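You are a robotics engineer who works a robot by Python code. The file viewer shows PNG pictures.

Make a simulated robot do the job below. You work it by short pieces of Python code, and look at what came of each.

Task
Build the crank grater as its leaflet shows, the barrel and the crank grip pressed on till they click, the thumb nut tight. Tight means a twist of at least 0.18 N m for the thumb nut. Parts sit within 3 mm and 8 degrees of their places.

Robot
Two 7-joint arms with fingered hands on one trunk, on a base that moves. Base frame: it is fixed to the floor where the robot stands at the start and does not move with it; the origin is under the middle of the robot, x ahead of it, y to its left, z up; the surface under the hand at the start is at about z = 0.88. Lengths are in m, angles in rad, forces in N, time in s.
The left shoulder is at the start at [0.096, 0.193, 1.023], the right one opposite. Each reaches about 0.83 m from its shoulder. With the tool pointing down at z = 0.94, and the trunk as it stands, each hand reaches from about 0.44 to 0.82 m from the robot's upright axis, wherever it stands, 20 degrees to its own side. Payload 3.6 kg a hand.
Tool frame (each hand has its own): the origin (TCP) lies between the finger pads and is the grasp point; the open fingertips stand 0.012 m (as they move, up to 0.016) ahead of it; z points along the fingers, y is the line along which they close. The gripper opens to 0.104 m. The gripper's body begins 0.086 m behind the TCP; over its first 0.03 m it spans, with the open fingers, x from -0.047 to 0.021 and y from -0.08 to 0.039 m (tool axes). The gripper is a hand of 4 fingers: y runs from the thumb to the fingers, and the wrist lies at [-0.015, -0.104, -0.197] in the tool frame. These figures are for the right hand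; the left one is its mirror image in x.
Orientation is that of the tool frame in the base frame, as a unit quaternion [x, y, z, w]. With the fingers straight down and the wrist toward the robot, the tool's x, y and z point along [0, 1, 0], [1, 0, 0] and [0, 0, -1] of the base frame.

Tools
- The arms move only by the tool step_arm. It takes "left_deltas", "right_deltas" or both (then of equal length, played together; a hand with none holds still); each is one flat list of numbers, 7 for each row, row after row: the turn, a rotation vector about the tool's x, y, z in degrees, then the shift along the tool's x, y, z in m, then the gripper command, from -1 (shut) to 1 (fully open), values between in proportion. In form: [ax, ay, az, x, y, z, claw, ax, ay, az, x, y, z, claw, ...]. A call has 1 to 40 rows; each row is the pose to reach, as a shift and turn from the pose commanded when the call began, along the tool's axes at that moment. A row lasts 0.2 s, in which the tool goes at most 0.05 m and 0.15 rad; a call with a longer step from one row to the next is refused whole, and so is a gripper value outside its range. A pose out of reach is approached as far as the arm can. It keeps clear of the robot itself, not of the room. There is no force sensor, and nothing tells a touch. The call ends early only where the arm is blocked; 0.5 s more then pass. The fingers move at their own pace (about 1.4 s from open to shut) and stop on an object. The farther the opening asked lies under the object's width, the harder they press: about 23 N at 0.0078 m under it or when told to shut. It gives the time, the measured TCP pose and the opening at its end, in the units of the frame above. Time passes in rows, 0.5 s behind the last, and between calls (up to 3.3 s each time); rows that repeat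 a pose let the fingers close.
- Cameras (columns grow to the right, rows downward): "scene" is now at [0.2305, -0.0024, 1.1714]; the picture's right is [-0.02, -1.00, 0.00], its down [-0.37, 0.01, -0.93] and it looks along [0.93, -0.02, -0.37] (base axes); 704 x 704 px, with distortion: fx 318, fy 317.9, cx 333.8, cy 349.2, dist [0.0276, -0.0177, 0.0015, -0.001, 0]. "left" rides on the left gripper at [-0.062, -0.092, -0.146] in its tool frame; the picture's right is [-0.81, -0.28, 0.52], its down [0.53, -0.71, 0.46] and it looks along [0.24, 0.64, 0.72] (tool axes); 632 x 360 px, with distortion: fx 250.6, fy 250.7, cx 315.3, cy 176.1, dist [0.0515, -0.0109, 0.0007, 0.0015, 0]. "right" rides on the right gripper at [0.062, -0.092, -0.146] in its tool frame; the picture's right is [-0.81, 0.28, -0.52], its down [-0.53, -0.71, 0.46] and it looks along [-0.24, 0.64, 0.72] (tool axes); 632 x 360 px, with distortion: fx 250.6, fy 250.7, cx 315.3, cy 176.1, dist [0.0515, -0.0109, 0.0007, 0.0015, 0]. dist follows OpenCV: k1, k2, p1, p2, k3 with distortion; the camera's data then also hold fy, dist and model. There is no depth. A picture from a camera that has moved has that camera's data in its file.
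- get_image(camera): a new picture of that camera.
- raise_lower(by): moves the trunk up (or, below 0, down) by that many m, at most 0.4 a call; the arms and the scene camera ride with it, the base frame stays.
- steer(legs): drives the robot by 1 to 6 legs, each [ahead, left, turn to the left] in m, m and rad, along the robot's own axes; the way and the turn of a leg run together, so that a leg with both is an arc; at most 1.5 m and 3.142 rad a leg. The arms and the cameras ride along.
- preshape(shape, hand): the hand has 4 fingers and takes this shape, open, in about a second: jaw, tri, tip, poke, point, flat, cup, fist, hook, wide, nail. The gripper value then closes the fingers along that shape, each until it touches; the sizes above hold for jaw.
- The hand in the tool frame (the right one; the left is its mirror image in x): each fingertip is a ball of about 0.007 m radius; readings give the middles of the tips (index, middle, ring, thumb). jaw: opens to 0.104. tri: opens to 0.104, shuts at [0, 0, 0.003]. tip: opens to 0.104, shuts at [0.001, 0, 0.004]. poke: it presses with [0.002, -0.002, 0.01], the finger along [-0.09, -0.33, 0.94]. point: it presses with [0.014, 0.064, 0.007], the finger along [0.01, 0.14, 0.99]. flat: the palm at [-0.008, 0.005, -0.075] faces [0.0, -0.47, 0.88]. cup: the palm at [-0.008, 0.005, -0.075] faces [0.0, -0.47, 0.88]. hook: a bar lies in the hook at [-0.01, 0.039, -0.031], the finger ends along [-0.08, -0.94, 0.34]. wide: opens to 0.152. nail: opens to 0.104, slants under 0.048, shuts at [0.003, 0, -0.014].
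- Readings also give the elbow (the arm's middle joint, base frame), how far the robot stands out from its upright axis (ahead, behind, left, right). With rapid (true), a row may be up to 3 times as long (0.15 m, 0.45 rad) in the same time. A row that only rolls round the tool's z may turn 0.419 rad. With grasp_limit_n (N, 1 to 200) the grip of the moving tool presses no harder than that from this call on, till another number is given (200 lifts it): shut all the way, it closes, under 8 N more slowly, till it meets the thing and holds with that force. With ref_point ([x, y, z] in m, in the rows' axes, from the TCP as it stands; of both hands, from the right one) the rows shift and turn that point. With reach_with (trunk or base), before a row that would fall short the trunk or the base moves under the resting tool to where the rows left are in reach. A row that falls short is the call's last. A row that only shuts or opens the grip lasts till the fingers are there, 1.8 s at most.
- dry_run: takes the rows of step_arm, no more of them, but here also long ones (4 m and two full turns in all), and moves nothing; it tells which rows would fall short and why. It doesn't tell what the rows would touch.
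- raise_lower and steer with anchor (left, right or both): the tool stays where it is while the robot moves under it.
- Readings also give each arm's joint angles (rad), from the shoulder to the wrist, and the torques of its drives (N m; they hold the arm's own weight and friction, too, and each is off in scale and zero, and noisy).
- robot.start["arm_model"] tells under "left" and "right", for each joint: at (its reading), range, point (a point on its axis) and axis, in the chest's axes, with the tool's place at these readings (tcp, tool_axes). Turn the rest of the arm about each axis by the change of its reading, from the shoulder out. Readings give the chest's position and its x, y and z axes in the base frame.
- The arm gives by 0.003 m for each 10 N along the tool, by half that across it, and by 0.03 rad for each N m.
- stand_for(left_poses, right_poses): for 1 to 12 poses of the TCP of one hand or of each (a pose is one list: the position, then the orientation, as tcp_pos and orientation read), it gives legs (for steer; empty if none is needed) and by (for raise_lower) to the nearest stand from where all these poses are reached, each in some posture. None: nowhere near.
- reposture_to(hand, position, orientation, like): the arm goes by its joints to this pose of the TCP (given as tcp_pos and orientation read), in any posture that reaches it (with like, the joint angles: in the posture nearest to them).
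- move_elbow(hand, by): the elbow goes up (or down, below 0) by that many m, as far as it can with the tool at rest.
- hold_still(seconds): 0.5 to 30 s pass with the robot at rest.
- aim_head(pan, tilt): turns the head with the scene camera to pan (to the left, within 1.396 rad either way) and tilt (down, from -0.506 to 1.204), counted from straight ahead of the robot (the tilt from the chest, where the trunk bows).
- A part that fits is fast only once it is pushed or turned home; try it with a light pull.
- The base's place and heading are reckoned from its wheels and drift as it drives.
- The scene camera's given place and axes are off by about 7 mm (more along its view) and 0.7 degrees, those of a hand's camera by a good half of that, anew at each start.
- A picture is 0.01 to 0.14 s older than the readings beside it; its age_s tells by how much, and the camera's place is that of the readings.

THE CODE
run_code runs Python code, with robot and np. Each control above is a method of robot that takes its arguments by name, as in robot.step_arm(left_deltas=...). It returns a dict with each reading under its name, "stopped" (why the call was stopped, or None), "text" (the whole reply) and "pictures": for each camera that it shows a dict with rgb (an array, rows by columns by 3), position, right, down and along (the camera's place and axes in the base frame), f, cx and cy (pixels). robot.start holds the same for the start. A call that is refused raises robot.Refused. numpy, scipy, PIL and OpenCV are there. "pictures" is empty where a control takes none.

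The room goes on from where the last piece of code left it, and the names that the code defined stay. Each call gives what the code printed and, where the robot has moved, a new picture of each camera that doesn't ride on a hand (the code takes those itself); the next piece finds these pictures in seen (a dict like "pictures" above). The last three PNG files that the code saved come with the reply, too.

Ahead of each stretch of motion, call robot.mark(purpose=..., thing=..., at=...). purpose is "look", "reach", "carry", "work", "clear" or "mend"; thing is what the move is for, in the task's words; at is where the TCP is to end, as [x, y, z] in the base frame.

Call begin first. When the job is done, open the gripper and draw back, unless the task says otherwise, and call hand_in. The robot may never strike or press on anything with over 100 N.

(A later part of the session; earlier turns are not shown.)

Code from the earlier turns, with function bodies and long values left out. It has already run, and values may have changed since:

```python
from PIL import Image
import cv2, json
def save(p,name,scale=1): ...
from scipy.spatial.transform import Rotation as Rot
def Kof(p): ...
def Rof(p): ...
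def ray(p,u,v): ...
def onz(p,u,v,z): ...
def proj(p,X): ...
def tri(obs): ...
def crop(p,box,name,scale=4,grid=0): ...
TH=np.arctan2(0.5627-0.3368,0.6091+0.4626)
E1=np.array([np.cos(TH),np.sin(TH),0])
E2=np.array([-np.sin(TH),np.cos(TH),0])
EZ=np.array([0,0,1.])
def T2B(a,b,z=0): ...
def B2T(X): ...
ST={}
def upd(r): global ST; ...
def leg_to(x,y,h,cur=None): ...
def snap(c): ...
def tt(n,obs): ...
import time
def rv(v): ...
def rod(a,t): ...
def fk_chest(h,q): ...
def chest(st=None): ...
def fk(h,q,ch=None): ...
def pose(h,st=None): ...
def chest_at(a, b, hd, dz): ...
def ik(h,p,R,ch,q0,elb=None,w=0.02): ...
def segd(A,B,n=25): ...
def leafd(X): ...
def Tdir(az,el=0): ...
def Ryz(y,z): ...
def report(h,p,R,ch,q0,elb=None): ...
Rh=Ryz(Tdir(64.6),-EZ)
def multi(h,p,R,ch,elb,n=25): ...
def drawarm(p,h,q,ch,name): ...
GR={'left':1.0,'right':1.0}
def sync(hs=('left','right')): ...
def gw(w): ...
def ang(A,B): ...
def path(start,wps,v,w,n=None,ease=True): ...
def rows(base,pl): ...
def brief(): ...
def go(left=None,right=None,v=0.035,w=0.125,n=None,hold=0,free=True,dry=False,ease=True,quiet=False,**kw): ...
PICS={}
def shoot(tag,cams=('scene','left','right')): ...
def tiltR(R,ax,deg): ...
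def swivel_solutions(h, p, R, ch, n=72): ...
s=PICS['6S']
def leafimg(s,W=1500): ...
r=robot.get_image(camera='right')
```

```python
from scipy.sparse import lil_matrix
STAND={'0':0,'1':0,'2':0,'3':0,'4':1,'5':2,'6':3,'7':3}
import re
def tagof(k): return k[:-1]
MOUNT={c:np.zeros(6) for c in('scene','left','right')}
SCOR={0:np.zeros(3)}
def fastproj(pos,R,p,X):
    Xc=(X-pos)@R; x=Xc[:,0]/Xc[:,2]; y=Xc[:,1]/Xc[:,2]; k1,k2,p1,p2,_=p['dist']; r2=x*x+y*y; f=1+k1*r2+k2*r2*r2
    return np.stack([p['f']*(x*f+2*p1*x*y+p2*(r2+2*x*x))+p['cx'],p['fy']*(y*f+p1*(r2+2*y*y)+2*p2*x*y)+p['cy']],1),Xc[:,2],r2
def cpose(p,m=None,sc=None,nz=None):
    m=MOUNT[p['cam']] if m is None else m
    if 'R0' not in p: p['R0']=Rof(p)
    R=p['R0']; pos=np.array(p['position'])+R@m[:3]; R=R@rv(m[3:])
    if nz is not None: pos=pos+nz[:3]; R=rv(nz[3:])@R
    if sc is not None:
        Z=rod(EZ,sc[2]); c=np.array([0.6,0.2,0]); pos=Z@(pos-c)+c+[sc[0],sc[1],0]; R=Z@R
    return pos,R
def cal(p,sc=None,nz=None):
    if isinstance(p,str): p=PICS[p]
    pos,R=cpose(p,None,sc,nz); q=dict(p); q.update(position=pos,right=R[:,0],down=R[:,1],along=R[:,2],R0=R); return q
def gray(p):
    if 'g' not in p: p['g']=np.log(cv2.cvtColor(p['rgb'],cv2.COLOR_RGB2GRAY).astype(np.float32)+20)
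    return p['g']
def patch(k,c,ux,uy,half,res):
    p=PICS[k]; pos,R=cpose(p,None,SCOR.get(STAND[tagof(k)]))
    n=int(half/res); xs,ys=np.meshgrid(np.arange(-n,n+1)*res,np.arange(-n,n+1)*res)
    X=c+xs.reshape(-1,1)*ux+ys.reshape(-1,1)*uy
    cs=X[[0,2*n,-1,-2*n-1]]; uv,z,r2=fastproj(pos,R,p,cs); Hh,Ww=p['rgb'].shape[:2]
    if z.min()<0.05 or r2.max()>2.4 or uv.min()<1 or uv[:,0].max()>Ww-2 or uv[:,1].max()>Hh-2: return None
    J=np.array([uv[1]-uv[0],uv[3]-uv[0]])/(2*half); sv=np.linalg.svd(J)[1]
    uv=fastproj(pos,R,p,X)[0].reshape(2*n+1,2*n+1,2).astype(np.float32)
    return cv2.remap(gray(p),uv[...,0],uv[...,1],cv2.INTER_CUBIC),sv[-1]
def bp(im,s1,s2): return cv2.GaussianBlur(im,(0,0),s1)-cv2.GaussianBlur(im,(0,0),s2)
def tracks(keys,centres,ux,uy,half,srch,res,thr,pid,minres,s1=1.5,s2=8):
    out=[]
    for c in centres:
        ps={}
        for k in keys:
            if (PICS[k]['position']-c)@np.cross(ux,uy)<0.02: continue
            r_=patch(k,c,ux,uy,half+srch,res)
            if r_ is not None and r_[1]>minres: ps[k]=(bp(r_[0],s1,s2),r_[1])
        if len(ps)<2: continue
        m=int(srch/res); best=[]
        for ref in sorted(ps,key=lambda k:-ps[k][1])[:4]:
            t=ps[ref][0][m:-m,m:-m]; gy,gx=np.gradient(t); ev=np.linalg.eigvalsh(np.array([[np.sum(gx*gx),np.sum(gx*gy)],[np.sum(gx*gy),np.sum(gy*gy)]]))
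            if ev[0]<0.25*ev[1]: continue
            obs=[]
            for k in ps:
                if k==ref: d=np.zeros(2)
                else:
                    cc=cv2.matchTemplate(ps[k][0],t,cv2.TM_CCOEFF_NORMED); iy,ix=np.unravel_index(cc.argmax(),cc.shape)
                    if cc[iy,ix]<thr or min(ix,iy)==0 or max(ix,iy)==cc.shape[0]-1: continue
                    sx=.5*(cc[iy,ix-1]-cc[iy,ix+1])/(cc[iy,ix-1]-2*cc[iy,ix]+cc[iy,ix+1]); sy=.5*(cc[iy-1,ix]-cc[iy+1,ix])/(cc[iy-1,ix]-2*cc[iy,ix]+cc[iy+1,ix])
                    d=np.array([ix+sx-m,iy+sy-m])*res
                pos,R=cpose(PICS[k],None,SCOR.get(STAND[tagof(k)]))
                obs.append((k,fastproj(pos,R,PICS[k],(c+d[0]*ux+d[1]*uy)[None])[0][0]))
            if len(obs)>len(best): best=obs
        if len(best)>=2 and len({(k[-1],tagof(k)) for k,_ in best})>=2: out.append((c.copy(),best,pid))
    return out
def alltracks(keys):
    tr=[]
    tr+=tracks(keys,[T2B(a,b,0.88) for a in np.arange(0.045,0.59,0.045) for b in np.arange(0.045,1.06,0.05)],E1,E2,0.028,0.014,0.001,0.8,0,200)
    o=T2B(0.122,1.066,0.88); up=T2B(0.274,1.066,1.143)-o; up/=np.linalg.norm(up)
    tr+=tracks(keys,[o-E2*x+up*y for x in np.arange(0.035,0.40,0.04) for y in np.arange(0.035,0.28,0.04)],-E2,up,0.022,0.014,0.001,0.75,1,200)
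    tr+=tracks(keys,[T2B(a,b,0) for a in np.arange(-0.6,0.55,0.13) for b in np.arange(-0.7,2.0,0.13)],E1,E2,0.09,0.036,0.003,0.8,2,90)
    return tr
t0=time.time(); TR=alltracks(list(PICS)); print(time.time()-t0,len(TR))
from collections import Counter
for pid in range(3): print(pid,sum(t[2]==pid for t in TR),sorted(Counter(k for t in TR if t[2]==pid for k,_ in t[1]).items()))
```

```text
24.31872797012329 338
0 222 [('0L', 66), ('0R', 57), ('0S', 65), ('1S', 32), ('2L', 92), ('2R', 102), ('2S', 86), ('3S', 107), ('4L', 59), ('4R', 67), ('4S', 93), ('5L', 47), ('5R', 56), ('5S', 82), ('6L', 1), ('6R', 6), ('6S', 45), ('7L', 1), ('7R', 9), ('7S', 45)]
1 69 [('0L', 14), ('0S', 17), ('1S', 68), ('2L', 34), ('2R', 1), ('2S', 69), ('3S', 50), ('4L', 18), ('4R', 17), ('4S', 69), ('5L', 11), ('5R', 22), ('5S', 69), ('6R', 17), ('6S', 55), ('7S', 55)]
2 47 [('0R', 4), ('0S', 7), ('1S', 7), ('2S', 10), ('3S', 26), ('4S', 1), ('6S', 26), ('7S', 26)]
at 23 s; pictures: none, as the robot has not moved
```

```python
PL={'tz':0.88,'leaf':np.zeros(3)}
NZ={}
def BA(TR,fixstand=0,verbose=True,extra=[]):
    keys=sorted({k for t in TR for k,_ in t[1]}); ki={k:i for i,k in enumerate(keys)}
    stands=sorted({STAND[tagof(k)] for k in keys}); si={s:i for i,s in enumerate(stands)}; cams=['scene','left','right']
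    o=T2B(0.122,1.066,0.88); up=T2B(0.274,1.066,1.143)-o; up/=np.linalg.norm(up); nl=np.cross(-E2,up)
    C=np.array([t[0] for t in TR]); pid=np.array([t[2] for t in TR]); N=len(TR)
    OB={k:([],[]) for k in keys}
    for j,t in enumerate(TR):
        for k,uv in t[1]: OB[k][0].append(j); OB[k][1].append(uv)
    OB={k:(np.array(a),np.array(b)) for k,(a,b) in OB.items()}
    oS=18; oN=oS+3*len(stands); oP=oN+6*len(keys); oX=oP+4; n=oX+3*N
    x0=np.zeros(n); x0[:18]=np.concatenate([MOUNT[c] for c in cams])
    for s in stands: x0[oS+3*si[s]:oS+3*si[s]+3]=SCOR.get(s,np.zeros(3))
    sig=np.zeros(oX); sig[:18]=[.005,.005,.008,.009,.009,.009]+[.003,.003,.004,.005,.005,.005]*2
    sig[oS:oN]=np.concatenate([[1e-5]*3 if s==fixstand else [.02,.02,.02] for s in stands]); sig[oN:oP]=[.0006]*3*1+[.001]*3 if False else np.tile([.0006]*3+[.001]*3,len(keys)); sig[oP:]=[.005,.02,.05,.05]
    def pts(x):
        D=x[oX:].reshape(N,3); X=C+D
        e=np.where(pid==0,X[:,2]-0.88-x[oP],np.where(pid==2,X[:,2],(X-o)@nl-x[oP+1]-x[oP+2]*((X-o)@E2)-x[oP+3]*((X-o)@up)))
        return X,np.where(pid==3,0,e)
    def f(x):
        X,e=pts(x); out=[]
        for k in keys:
            p=PICS[k]; ci=cams.index(p['cam']); s=si[STAND[tagof(k)]]
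            pos,R=cpose(p,x[6*ci:6*ci+6],x[oS+3*s:oS+3*s+3],x[oN+6*ki[k]:oN+6*ki[k]+6])
            r_=(fastproj(pos,R,p,X[OB[k][0]])[0]-OB[k][1])/0.2
            nr=np.linalg.norm(r_,axis=1,keepdims=True)+1e-9
            out.append((r_*np.sqrt(4*np.log1p(nr**2/4))/nr).ravel())
        return np.concatenate(out+[e/0.0003,x[:oX]/sig])
    m=len(f(x0)); Sp=lil_matrix((m,n),dtype=int); i=0
    for k in keys:
        js=OB[k][0]; L=2*len(js); ci=cams.index(PICS[k]['cam']); s=si[STAND[tagof(k)]]
        Sp[i:i+L,6*ci:6*ci+6]=1; Sp[i:i+L,oS+3*s:oS+3*s+3]=1; Sp[i:i+L,oN+6*ki[k]:oN+6*ki[k]+6]=1
        for a,j in enumerate(js): Sp[i+2*a:i+2*a+2,oX+3*j:oX+3*j+3]=1
        i+=L
    nobs=i
    for j in range(N): Sp[i+j,oX+3*j:oX+3*j+3]=1
    Sp[i:i+N,oP:oX]=1; i+=N
    for j in range(oX): Sp[i+j,j]=1
    from scipy.optimize._numdiff import approx_derivative,group_columns
    import scipy.sparse as sp, scipy.sparse.linalg as spl
    Sp=Sp.tocsr(); gc=group_columns(Sp); x=x0.copy(); lam=1e-4; c0=np.sum(f(x)**2)
    for it in range(40):
        J=approx_derivative(f,x,method='2-point',abs_step=1e-7,sparsity=(Sp,gc)); r_=f(x); A=(J.T@J).tocsc(); g=J.T@r_
        for tr_ in range(8):
            dx=-spl.spsolve(A+lam*1e-3*sp.diags(A.diagonal()),g); c1=np.sum(f(x+dx)**2)
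            if c1<c0: break
            lam*=10
        else: break
        x+=dx; lam/=10; done=c0-c1<0.02; c0=c1
        if done: break
    cov=np.linalg.inv(A.toarray())[:oX,:oX]; sd=np.sqrt(np.diag(cov))
    for i,c in enumerate(cams):
        MOUNT[c]=x[6*i:6*i+6].copy()
        if verbose: print(c,np.round(MOUNT[c]*1000,1),'sd',np.round(sd[6*i:6*i+6]*1000,1))
    for s in stands:
        SCOR[s]=x[oS+3*si[s]:oS+3*si[s]+3].copy()
        if verbose: print('stand',s,np.round(SCOR[s]*1000,1))
    for k in keys: NZ[k]=x[oN+6*ki[k]:oN+6*ki[k]+6].copy()
    PL['tz']=0.88+x[oP]
    r_=f(x)[:nobs]
    print('it',it,'table z %.4f +- %.4f'%(PL['tz'],sd[oP]),'median res px',np.median(np.abs(r_))*0.2,'noise rms',np.round(np.sqrt(np.mean(x[oN:oP].reshape(-1,6)**2,0))*1000,2))
t0=time.time();BA(TR);print(time.time()-t0)
TR=alltracks(list(PICS));BA(TR)
```

```text
scene [-1.3 -2.2 -0.5 -5.9  1.9 -2. ] sd [0.9 0.7 0.7 0.5 1.  0.9]
left [ 1.3  1.1  3.5 -2.8 -1.7 -1.9] sd [0.8 1.  0.8 0.9 0.9 1.1]
right [-1.9  3.7  2.8  0.6 -2.9  0.5] sd [1.  0.8 0.8 0.9 0.9 1.1]
stand 0 [ 0.  0. -0.]
stand 1 [-0.9  3.9  4.2]
stand 2 [-0.6  4.9  5.2]
stand 3 [-1.5  6.4 10.3]
it 29 table z 0.8794 +- 0.0009 median res px 0.05047520632262079 noise rms [0.34 0.32 0.43 0.47 0.5  0.43]
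11.933680534362793
scene [-1.3 -2.2 -0.7 -6.   1.9 -1.9] sd [0.9 0.8 0.7 0.5 1.  0.9]
left [ 1.1  0.9  3.4 -3.2 -1.4 -1.6] sd [0.8 1.  0.8 0.9 0.9 1.1]
right [-1.7  3.6  2.9  0.2 -3.4  0.5] sd [1.  0.8 0.8 0.9 0.9 1.1]
stand 0 [ 0.  0. -0.]
stand 1 [-0.8  3.8  4.3]
stand 2 [-0.6  4.8  5.2]
stand 3 [-1.6  6.6 10.3]
it 16 table z 0.8795 +- 0.0009 median res px 0.04755040118895357 noise rms [0.36 0.3  0.39 0.53 0.62 0.48]
at 23 s; pictures: none, as the robot has not moved
```

```python
CUR=3
def cp(k):
    p=PICS[k]; s=STAND[tagof(k)]; pos,R=cpose(p,None,None,NZ.get(k))
    if s!=CUR:
        c=np.array([0.6,0.2,0]); a=SCOR[s]; Z=rod(EZ,a[2]); pos=Z@(pos-c)+c+[a[0],a[1],0]; R=Z@R
        a=SCOR[CUR]; Z=rod(EZ,-a[2]); pos=Z@(pos-c-[a[0],a[1],0])+c; R=Z@R
    q=dict(p); q.update(position=pos,right=R[:,0],down=R[:,1],along=R[:,2],R0=R); return q
def tk(n,obs):
    X,e=tri([(cp(k),u,v) for k,u,v in obs]); print(n,'T',B2T(X),np.array(e).tolist()); return X
hA=tk('h nearL',[('4L',372.3,261),('4R',17.7,112.3),('7R',242.2,237.3),('6R',262.8,271.3)])
hB=tk('h farL',[('4L',371.3,238.3),('4R',54.5,105.6),('7R',279.8,256.8),('6R',284,274.5)])
hC=tk('h farR',[('4L',388.6,237),('4R',68,122),('7R',266.4,292.8),('6R',282,294.5)])
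hD=tk('h nearR',[('4L',390.2,260.3),('4R',32.2,130.2),('7R',223.5,273.3),('6R',260.3,292)])
hc=(hA+hB+hC+hD)/4; ax=(hB+hC-hA-hD); haz=np.degrees(np.arctan2(ax@E2,ax@E1))
print(B2T(hc),haz,np.linalg.norm(hA-hB),np.linalg.norm(hC-hD),np.linalg.norm(hB-hC),np.linalg.norm(hA-hD))
for u,v in[(242.2,237.3),(279.8,256.8),(266.4,292.8),(223.5,273.3)]: print(B2T(onz(cp('7R'),u,v,hc[2])))
tk('collar base',[('4R',35.7,137.5),('7R',217.5,277.5)])
tk('barrel top',[('4L',364.6,212.6),('4R',98.7,97.3)])
tk('barrel tip',[('4L',358.3,206.3),('4R',96.3,82.5),('4S',276,293)])
```

```text
h nearL T [0.4116 0.9841 0.9854] [[-0.1, -0.1], [-0.5, 0.5], [-0.4, 0.1], [0.6, -0.2]]
h farL T [0.4585 0.9626 0.9865] [[-0.1, 0.3], [-0.0, 0.2], [0.4, -0.0], [0.2, 0.1]]
h farR T [0.4413 0.9242 0.987 ] [[-0.1, 0.2], [-0.1, 0.2], [0.4, 0.3], [0.1, -0.0]]
h nearR T [0.3943 0.9453 0.9863] [[0.2, -0.2], [-0.6, 0.2], [0.2, 0.2], [0.1, -0.3]]
[0.4264 0.9541 0.9863] -24.333756707489606 0.051647973076555054 0.05142140461957336 0.04211463524536351 0.042433330106305886
[0.4118 0.9839 0.9863]
[0.4581 0.9627 0.9863]
[0.4411 0.9246 0.9863]
[0.3942 0.9455 0.9863]
collar base T [0.3941 0.9449 0.9635] [[-0.5, 0.2], [0.6, 0.2]]
barrel top T [0.5472 0.9542 0.952 ] [[-0.1, -0.2], [-0.2, 0.1]]
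barrel tip T [0.5476 0.9542 0.997 ] [[-0.3, -0.0], [0.2, 0.8], [-0.1, -0.4]]
at 23 s; pictures: none, as the robot has not moved
```

```python
Rh=Ryz(Tdir(haz+90),-EZ); ph=hc+Rh[:,0]*0.008; ph[2]=0.980
go(right=[(ph+[0,0,0.045],Rh,gw(0.07))])
shoot('8',('right',)); STAND['8']=3
save(PICS['8R'],'right.png',2)
o=swivel_solutions('right',ph,Rh,chest())
q,e,er,pts=ik('right',ph,Rh,chest(),np.array(ST['right_joint angles'])); print(np.round(q,2),e,er,B2T(pts[3]),leafd(segd(pts[3],pts[5])).min())
```

```text
left T [0.0188 1.2444 1.4263] cmd-meas mm [-0.2  0.5  2.1] 0.00deg w 0.1035 q [2.011, 0.531, -0.906, 1.407, 1.164, -1.967, 0.691] elb [-0.254  1.18   1.407] leaf 0.580
right T [0.4187 0.9584 1.0238] cmd-meas mm [ 0.5 -1.   1.2] 0.18deg w 0.0695 q [1.344, 1.096, -1.33, 1.524, -1.847, 0.829, -2.958] elb [0.278 0.59  1.253] leaf 0.107
[ 1.28  1.06 -1.36  1.46 -1.86  0.74 -2.98] 5.397151084307804e-08 2.556591371992075e-07 [0.2763 0.5967 1.2379] 0.0848044850963605
at 24 s; pictures: scene, right.png
```

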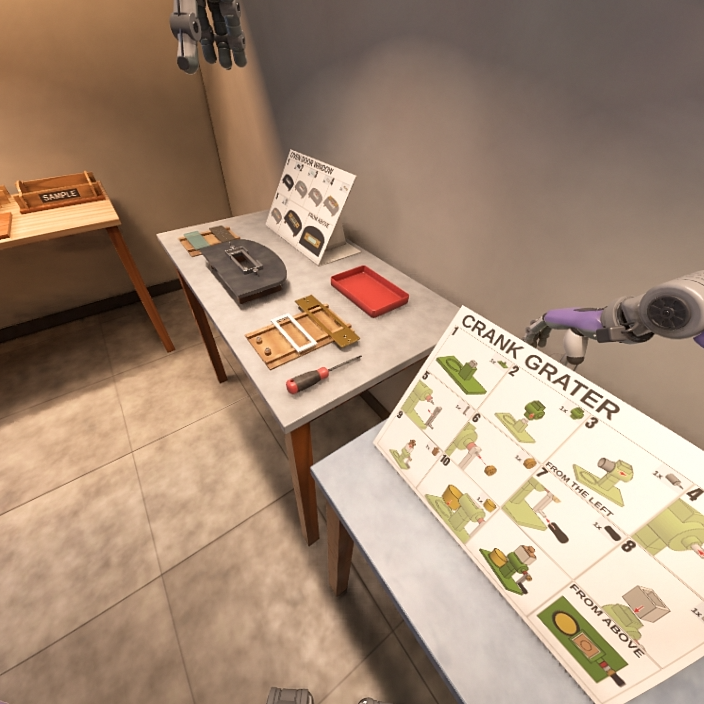

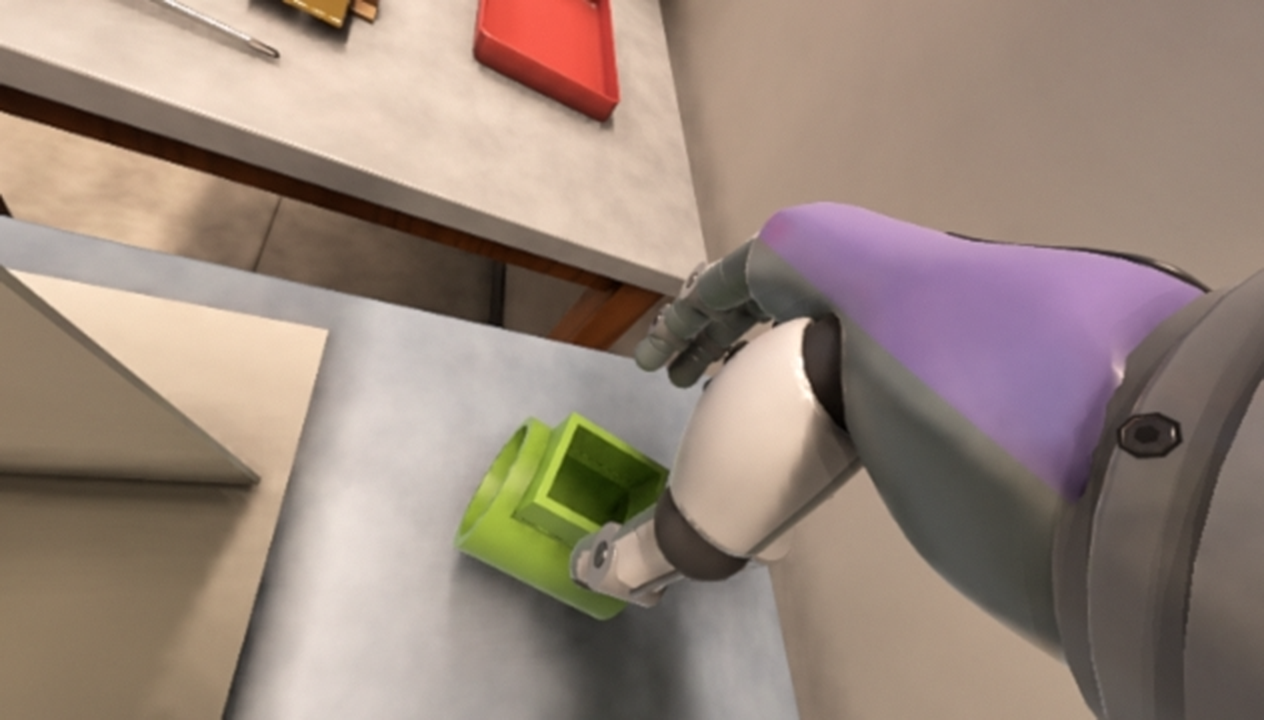

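```python
go(right=[(ph,Rh,gw(0.064))],v=0.02)
go(right=[(ph,Rh,gw(0.030))],free=False)
print(ST['right_fingertips'])
shoot('9',('right',)); STAND['9']=3
save(PICS['9R'],'right.png',2)
```

```text
left T [0.0187 1.2442 1.4263] cmd-meas mm [-0.2  0.6  2.1] 0.00deg w 0.1035 q [2.011, 0.531, -0.906, 1.407, 1.164, -1.967, 0.691] elb [-0.254  1.18   1.407] leaf 0.580
right T [0.4186 0.9588 0.98  ] cmd-meas mm [ 0.6 -1.4  0. ] 0.26deg w 0.0655 q [1.271, 1.061, -1.351, 1.464, -1.868, 0.744, -2.974] elb [0.276 0.597 1.237] leaf 0.084
left T [0.0188 1.2443 1.4263] cmd-meas mm [-0.3  0.6  2.1] 0.00deg w 0.1035 q [2.011, 0.531, -0.906, 1.407, 1.164, -1.967, 0.691] elb [-0.254  1.18   1.407] leaf 0.580
right T [0.4189 0.9585 0.98  ] cmd-meas mm [ 0.2 -1.2  0. ] 0.35deg w 0.0337 q [1.271, 1.063, -1.351, 1.463, -1.868, 0.745, -2.974] elb [0.276 0.596 1.237] leaf 0.084
[[0.006, 0.024, 0.0034], [-0.0112, 0.0244, 0.0037], [-0.0284, 0.0242, 0.0002], [0.0012, -0.027, 0.003]]
at 27 s; pictures: scene, right.png
```

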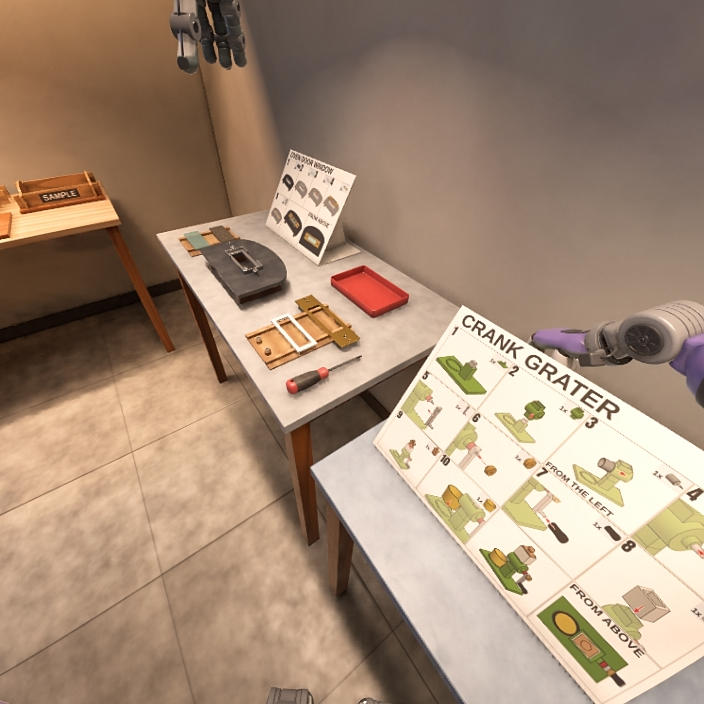

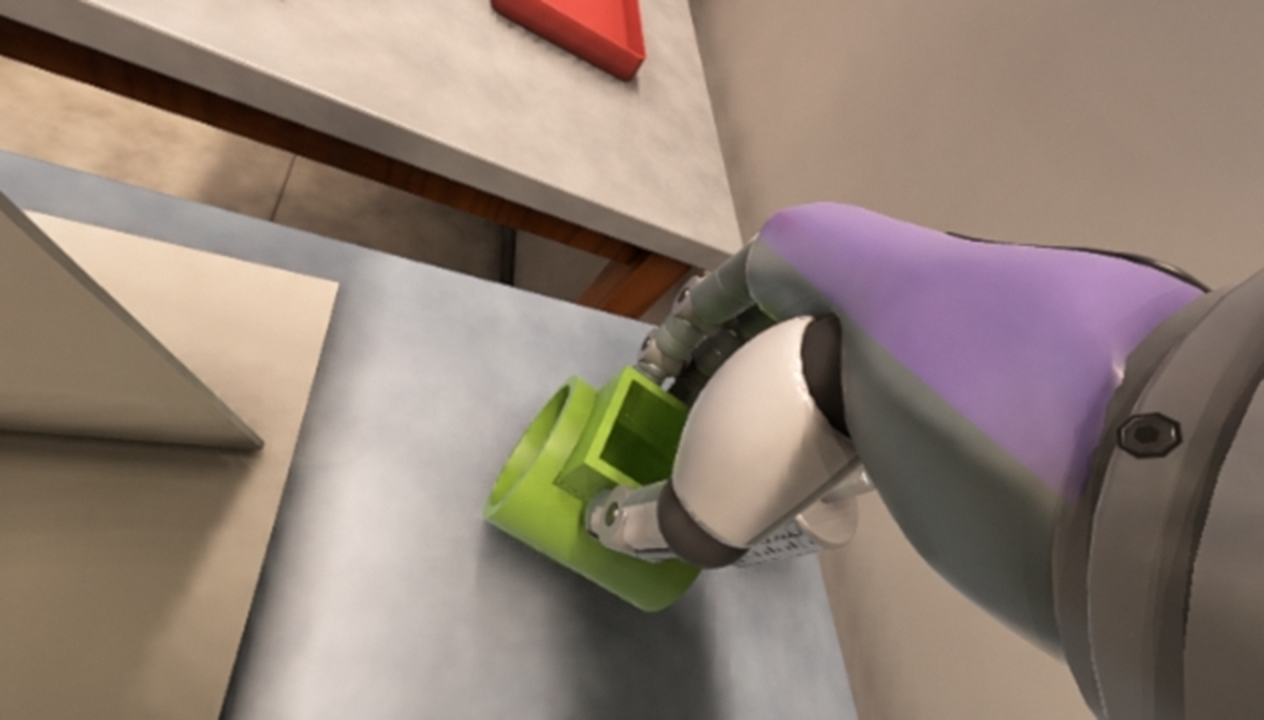

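```python
robot.mark(purpose='carry',thing='housing',at=T2B(0.29,0.96,1.34).tolist())
go(right=[(ph+[0,0,0.02],Rh,-1,0.012),(ph+[0,0,0.29],Rh,-1),(T2B(0.38,0.955,1.32),Ryz(Tdir(58),-EZ),-1),(T2B(0.29,0.96,1.34),Ryz(Tdir(50),-EZ),-1)],free=False)
print(ST['right_fingertips'])
shoot('10',('right','scene')); STAND['10']=3
save(PICS['10R'],'right.png',2)
```

```text
left T [0.019  1.2441 1.4262] cmd-meas mm [-0.5  0.7  2.2] 0.11deg w 0.1035 q [2.016, 0.531, -0.904, 1.407, 1.164, -1.969, 0.691] elb [-0.253  1.18   1.406] leaf 0.580
right T [0.2892 0.9593 1.341 ] cmd-meas mm [ 0.8  0.7 -1. ] 0.14deg w 0.0332 q [2.161, 0.976, -1.37, 1.815, -1.669, 1.625, -2.321] elb [0.274 0.618 1.397] leaf 0.255
[[0.006, 0.024, 0.0034], [-0.0112, 0.0244, 0.0037], [-0.0284, 0.0242, 0.0002], [0.0, -0.0257, 0.0037]]
at 31 s; pictures: scene, right.png
```

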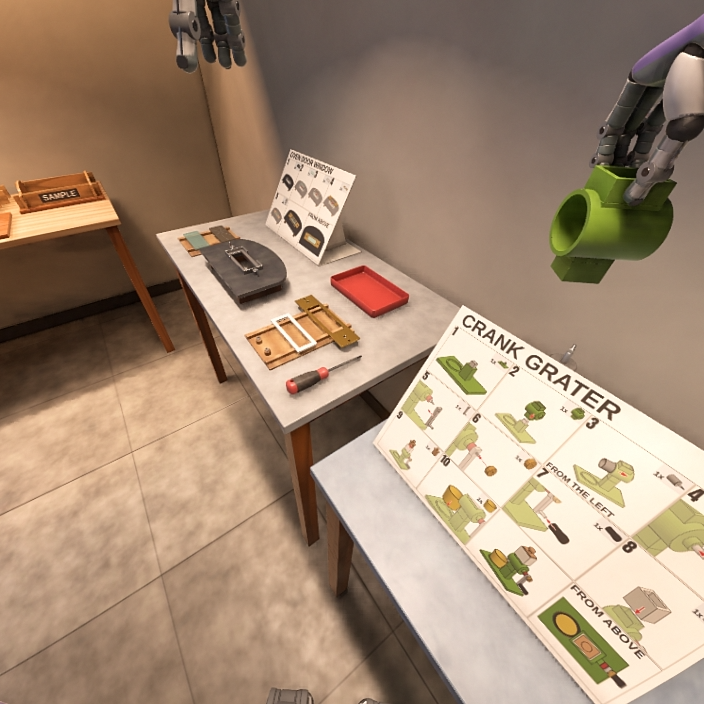

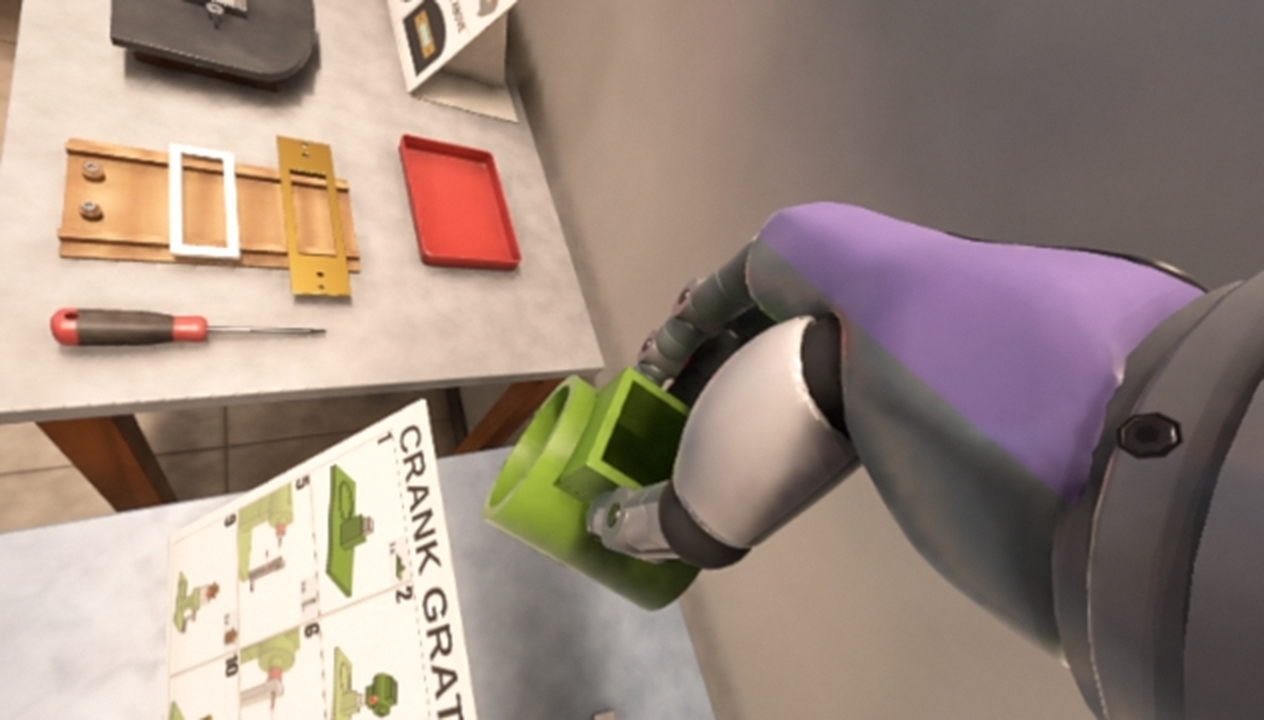

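```python
P=T2B(-0.272,1.11)
robot.mark(purpose='reach',thing='barrel',at=T2B(0.547,0.954,0.915).tolist())
r=upd(robot.steer(legs=[leg_to(P[0],P[1],TH+np.radians(-35))]))
print(ST['robot x, y, heading'],B2T([*ST['robot x, y, heading'][:2],0]))
if not r.get('stopped'):
    shoot('11'); STAND['11']=4
    r=upd(robot.raise_lower(by=-0.13)); sync()
    shoot('12'); STAND['12']=4
    print(ST['chest position'],ST['chest axes'],ST['stands out'])
    brief(); save(PICS['12L'],'left.png',2)
```

```text
[0.0658, 0.5641, -0.395] [-0.2745  1.1071  0.    ]
[0.1152, 0.5433, 1.1775] [[0.8128, -0.3401, -0.4729], [0.386, 0.9225, 0.0], [0.4362, -0.1826, 0.8811]] [0.571, 0.26, 0.438, 0.512]
left T [0.2253 0.9598 1.297 ] cmd-meas mm [0. 0. 0.] 0.00deg w 0.1035 q [2.463, 0.641, -0.979, 1.607, 1.374, -2.011, 0.864] elb [0.184 1.228 1.286] leaf 0.234
right T [-0.029   0.662   1.2128] cmd-meas mm [0. 0. 0.] 0.00deg w 0.033 q [2.189, 0.953, -0.826, 1.997, -1.719, 1.962, -2.244] elb [-0.303  0.599  1.212] leaf 0.478
at 37 s; pictures: scene, left.png
```

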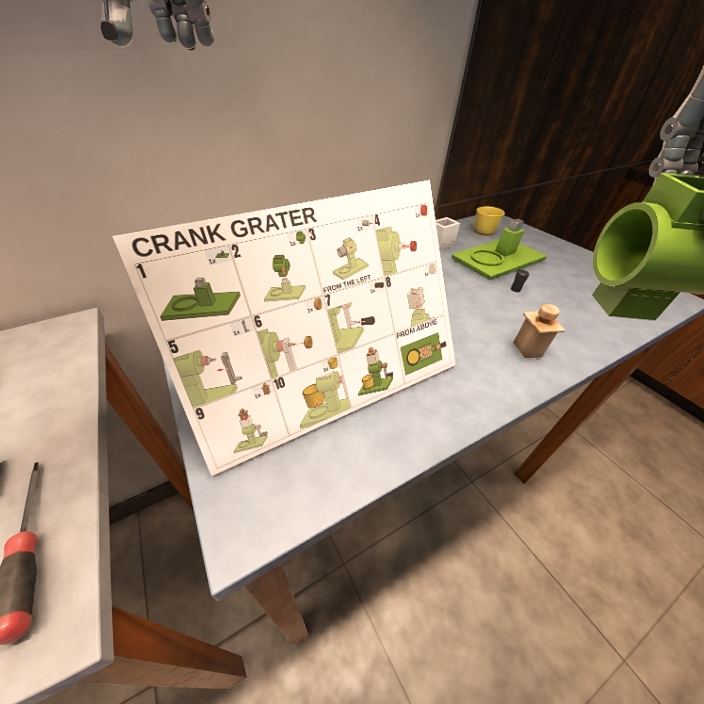

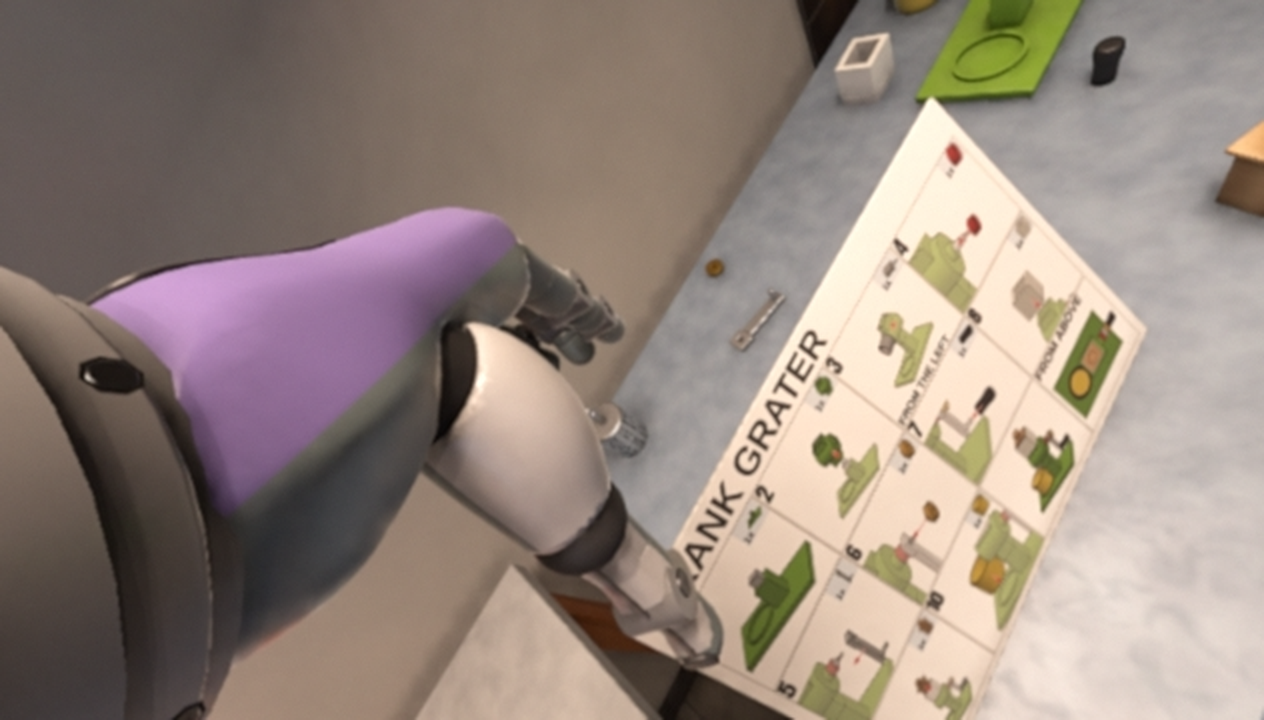

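```python
SCOR[4]=SCOR[3].copy()
TR=alltracks(list(PICS));BA(TR); CUR=4
bt=tk('barrel top',[('4L',364.6,212.6),('4R',98.7,97.3)])
tk('leafTL',[('4L',332.5,342),('4S',155,307),('12S',113,235)])
def simpath(h,wps,v=0.035,w=0.125,every=2):
    pl=path((*pose(h),GR[h]),wps,v,w); q=np.array(ST[h+'_joint angles'])
    for i,(p,R,g) in enumerate(pl):
        q,e,er,pts=ik(h,p,R,chest(),q)
        if i%every==0 or i==len(pl)-1: print(i,np.round(B2T(p),3),np.round(q,2),'%.3f %.3f'%(e,er),'elb',np.round(B2T(pts[3]),3),'wr',np.round(B2T(pts[5]),3),'leaf %.3f %.3f'%(leafd(segd(pts[3],pts[5])).min(),leafd(segd(pts[5],p)).min()))
psi=-70
Rb=Ryz(Tdir(psi+90),Tdir(psi,-30)); pb=np.array([bt[0],bt[1],0.916])
wps=[(T2B(0.42,1.04,1.24),Rot.from_matrix([pose('left')[1],Rb]).mean([.45,.55]).as_matrix(),1),(pb-Rb[:,2]*0.09+[0,0,0.06],Rb,1),(pb-Rb[:,2]*0.07,Rb,1),(pb,Rb,1)]
simpath('left',wps)
go(left=wps,dry=True);
```

```text
scene [-1.5 -2.4 -0.6 -5.8  1.9 -2. ] sd [0.8 0.7 0.7 0.4 0.9 0.8]
left [ 0.8  1.1  3.3 -3.  -1.8 -2.1] sd [0.8 0.9 0.8 0.8 0.7 1. ]
right [-1.8  2.9  2.7  0.6 -2.8 -0. ] sd [1.  0.7 0.7 0.7 0.7 1. ]
stand 0 [ 0.  0. -0.]
stand 1 [-0.9  3.8  4.5]
stand 2 [-0.7  4.8  5.6]
stand 3 [-1.4  6.5 11.1]
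stand 4 [-1.5 12.8 15.4]
it 18 table z 0.8797 +- 0.0006 median res px 0.04923681675231644 noise rms [0.43 0.41 0.39 0.57 0.61 0.44]
barrel top T [0.5476 0.9466 0.9522] [[-0.1, -0.2], [-0.2, 0.1]]
leafTL T [0.2758 1.0543 1.144 ] [[-0.1, 0.7], [0.8, -0.7], [-0.2, 0.8]]
0 [0.242 0.967 1.292] [ 2.43  0.69 -0.97  1.63  1.35 -1.97  0.88] 0.000 0.000 elb [0.188 1.242 1.275] wr [0.163 1.046 1.486] leaf 0.236 0.152
2 [0.303 0.992 1.274] [ 2.31  0.86 -0.92  1.65  1.29 -1.8   0.94] 0.000 0.000 elb [0.192 1.287 1.24 ] wr [0.215 1.093 1.453] leaf 0.241 0.134
4 [0.364 1.017 1.256] [ 2.19  0.99 -0.88  1.63  1.24 -1.61  1.  ] 0.000 0.000 elb [0.188 1.324 1.21 ] wr [0.263 1.136 1.417] leaf 0.241 0.145
6 [0.422 1.04  1.235] [ 2.06  1.08 -0.85  1.57  1.2  -1.39  1.09] 0.000 0.000 elb [0.18  1.35  1.186] wr [0.307 1.17  1.375] leaf 0.236 0.173
8 [0.451 1.034 1.173] [ 1.85  1.16 -0.86  1.64  1.12 -1.14  1.3 ] 0.000 0.000 elb [0.171 1.371 1.156] wr [0.323 1.169 1.298] leaf 0.190 0.150
10 [0.479 1.028 1.112] [ 1.67  1.18 -0.88  1.64  0.97 -0.91  1.54] 0.000 0.000 elb [0.165 1.378 1.131] wr [0.339 1.165 1.22 ] leaf 0.141 0.129
12 [0.508 1.023 1.05 ] [ 1.5   1.13 -0.87  1.57  0.76 -0.72  1.81] 0.000 0.000 elb [0.163 1.37  1.101] wr [0.354 1.157 1.143] leaf 0.121 0.121
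14 [0.524 1.012 0.986] [ 1.36  1.03 -0.85  1.45  0.56 -0.6   1.97] 0.000 0.000 elb [0.162 1.35  1.066] wr [0.365 1.143 1.071] leaf 0.138 0.138
16 [0.536 0.977 0.935] [ 1.35  0.86 -0.86  1.26  0.44 -0.51  1.98] 0.000 0.000 elb [0.167 1.307 1.038] wr [0.377 1.109 1.02 ] leaf 0.138 0.157
18 [0.548 0.947 0.916] [ 1.39  0.74 -0.88  1.1   0.41 -0.46  1.96] 0.000 0.000 elb [0.172 1.268 1.03 ] wr [0.388 1.078 1.002] leaf 0.125 0.170
19 every row is in reach
left fingertips at the last pose, as now bent (base frame): [[0.957, 0.604, 0.92], [0.954, 0.611, 0.905], [0.949, 0.621, 0.892], [0.856, 0.545, 0.915]]
at 37 s; pictures: scene
```

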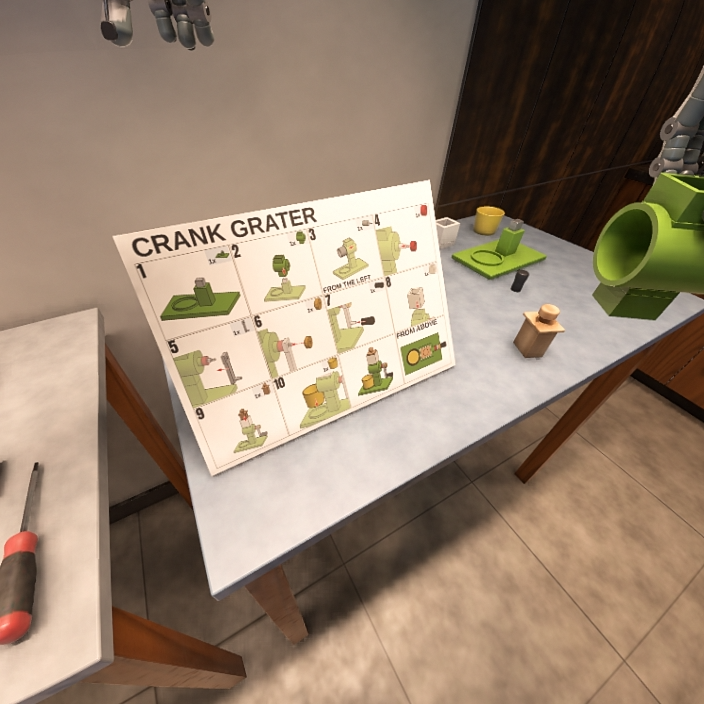

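```python
g=gw(0.085)
go(left=[(wps[0][0],wps[0][1],1),(pb-Rb[:,2]*0.10+[0,0,0.06],Rb,g),(pb-Rb[:,2]*0.07,Rb,g)])
shoot('13',('left','scene')); STAND['13']=4
save(PICS['13L'],'left.png',2)
```

```text
left T [0.5289 1.0036 0.952 ] cmd-meas mm [-2. -0. -1.] 0.38deg w 0.0897 q [1.421, 1.005, -1.016, 1.37, 0.449, -0.494, 2.129] elb [0.167 1.34  1.065] leaf 0.148
right T [-0.0289  0.6619  1.2123] cmd-meas mm [-0.1  0.1  0.5] 0.16deg w 0.0325 q [2.19, 0.951, -0.826, 1.995, -1.717, 1.963, -2.244] elb [-0.303  0.599  1.21 ] leaf 0.477
at 41 s; pictures: scene, left.png
```

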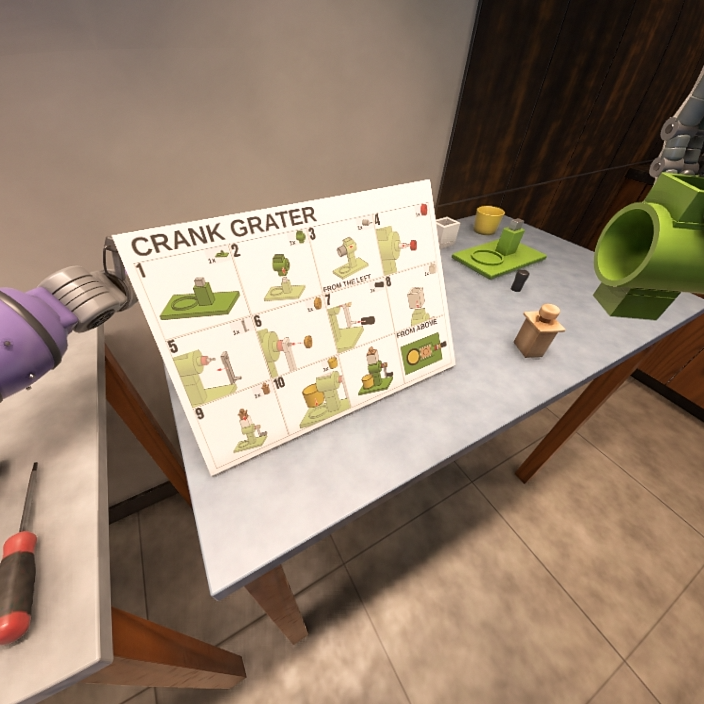

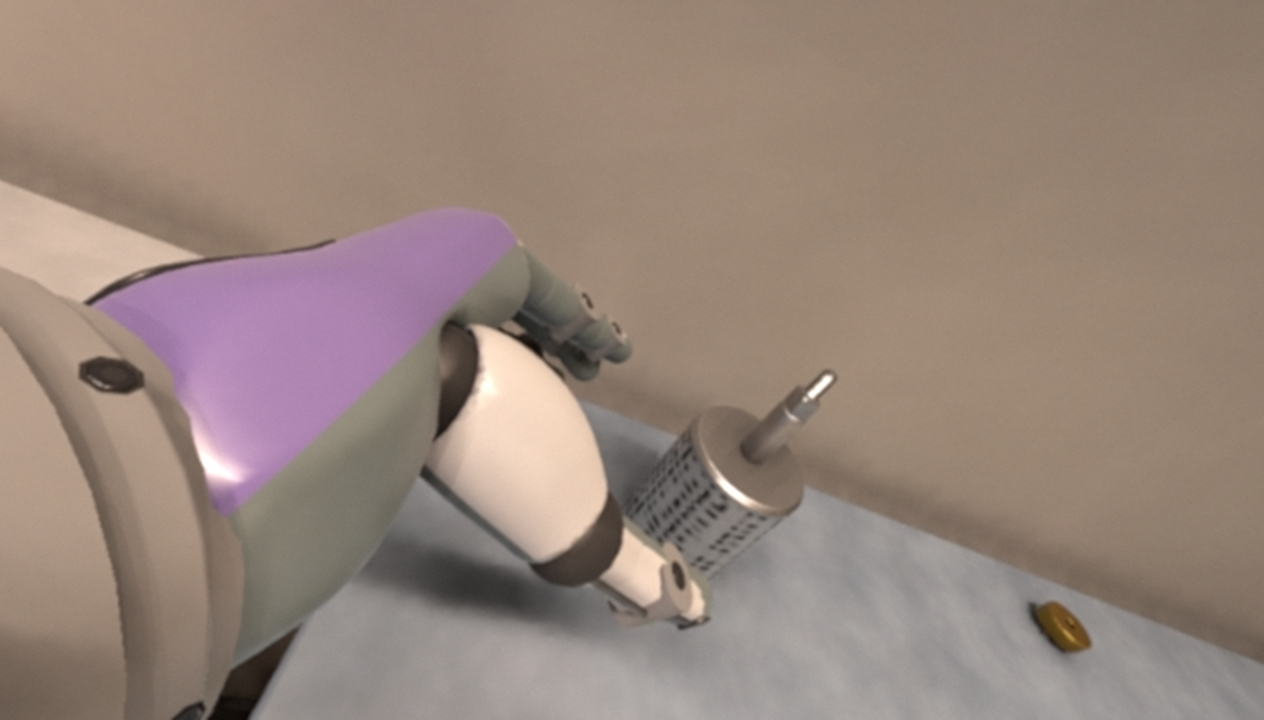

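```python
def circ(c,n,r,N=72):
    n=np.array(n,float)/np.linalg.norm(n); a=np.cross(n,[0.3,0.5,0.81]); a/=np.linalg.norm(a); b=np.cross(n,a); t=np.linspace(0,2*np.pi,N+1)
    return c+r*(np.cos(t)[:,None]*a+np.sin(t)[:,None]*b)
def over(p,box,scale,curves,name=None,grid=10,gain=1.0):
    if isinstance(p,str): p=cp(p)
    im=crop(p,box,'/tmp/_x.png',scale,grid)
    if gain!=1: im=(255*(im/255.)**(1/gain)).astype(np.uint8)
    for i,c in enumerate(curves):
        col=(255,0,0)
        if isinstance(c,tuple): c,col=c
        uv=(proj(p,c)-box[:2]+.5)*scale-.5
        if len(uv)==1: cv2.drawMarker(im,tuple(int(round(x)) for x in uv[0]),col,cv2.MARKER_CROSS,10,1)
        else: cv2.polylines(im,[np.round(uv*16).astype(np.int32)],False,col,1,cv2.LINE_AA,4)
    if name: Image.fromarray(im).save(name)
    return im
over('13L',(305,175,430,300),8,[circ(bt,EZ,0.024),circ(bt-[0,0,0.072],EZ,0.024),np.array([bt,bt+[0,0,0.045]])],'a.png')
crop(PICS['13L'],(365,178,425,238),'b.png',16,grid=10)
crop(PICS['13L'],(505,290,560,335),'c.png',14,grid=10)
```

```text
at 41 s; pictures: a.png, b.png, c.png
```

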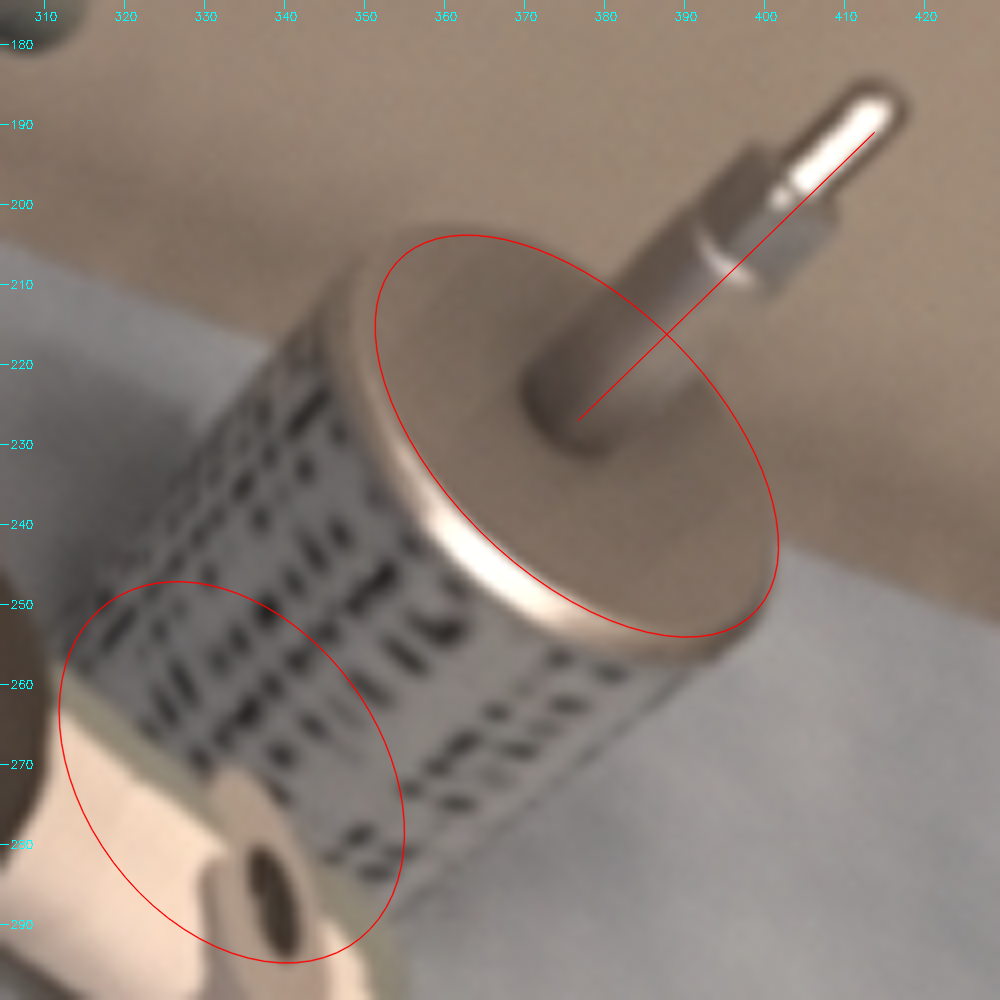

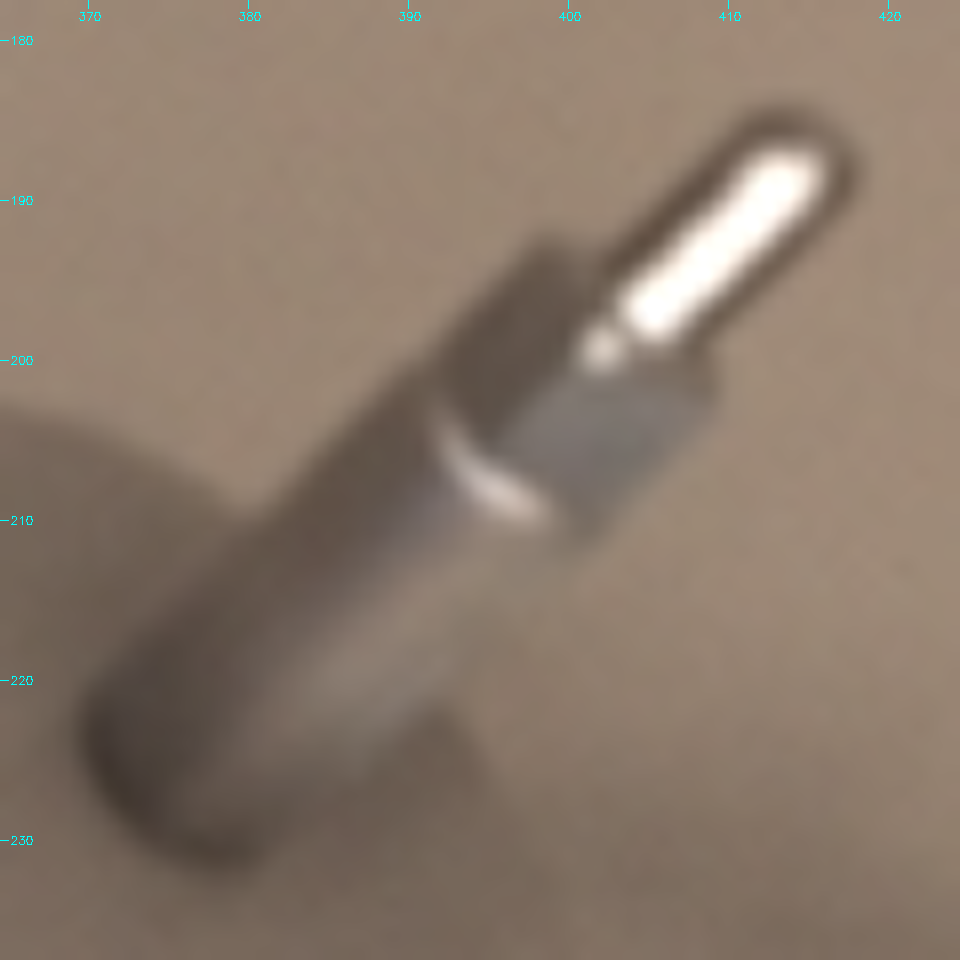

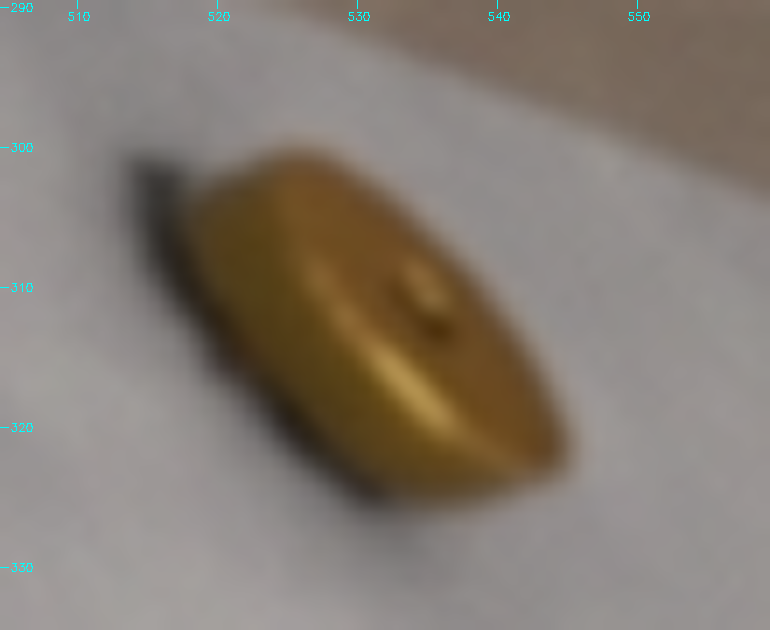

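```python
bt=tk('barrel top',[('4L',364.6,212.6),('4R',98.7,97.3),('13L',376,225.5)])
b2=onz(cp('13L'),376,225.5,0.952); print(B2T(b2)); print(B2T(cp('13L')['position']))
pb=np.array([*(0.7*b2+0.3*bt)[:2],0.915])+Tdir(psi)*0.0015
go(left=[(pb,Rb,gw(0.078))],v=0.02)
shoot('14',('left',)); STAND['14']=4
go(left=[(pb,Rb,-1)],free=False)
print(ST['left_fingertips'])
shoot('15',('left',)); STAND['15']=4
save(PICS['14L'],'a.png',2);save(PICS['15L'],'left.png',2)
```

```text
barrel top T [0.5482 0.947  0.9519] [[-0.2, -0.3], [-0.1, 0.0], [0.1, 1.0]]
[0.5492 0.9469 0.952 ]
[0.4109 1.0597 1.0763]
left T [0.5501 0.9464 0.9133] cmd-meas mm [-0.7 -0.9  1.7] 0.37deg w 0.0805 q [1.464, 0.761, -1.019, 1.08, 0.389, -0.44, 2.079] elb [0.177 1.269 1.041] leaf 0.126
right T [-0.0286  0.6628  1.2112] cmd-meas mm [-0.4 -0.7  1.6] 0.16deg w 0.0325 q [2.19, 0.951, -0.826, 1.995, -1.717, 1.963, -2.244] elb [-0.303  0.599  1.21 ] leaf 0.477
left T [0.5499 0.9464 0.9132] cmd-meas mm [-0.5 -0.9  1.8] 0.37deg w 0.0465 q [1.464, 0.761, -1.019, 1.08, 0.387, -0.44, 2.08] elb [0.177 1.269 1.041] leaf 0.126
right T [-0.0287  0.6628  1.2112] cmd-meas mm [-0.3 -0.8  1.6] 0.16deg w 0.0325 q [2.19, 0.953, -0.826, 1.995, -1.717, 1.963, -2.244] elb [-0.303  0.599  1.21 ] leaf 0.477
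[[-0.0059, 0.0287, 0.0034], [0.011, 0.0298, 0.003], [0.0281, 0.0285, 0.0], [0.0001, -0.0332, 0.0025]]
at 45 s; pictures: scene, a.png, left.png
```

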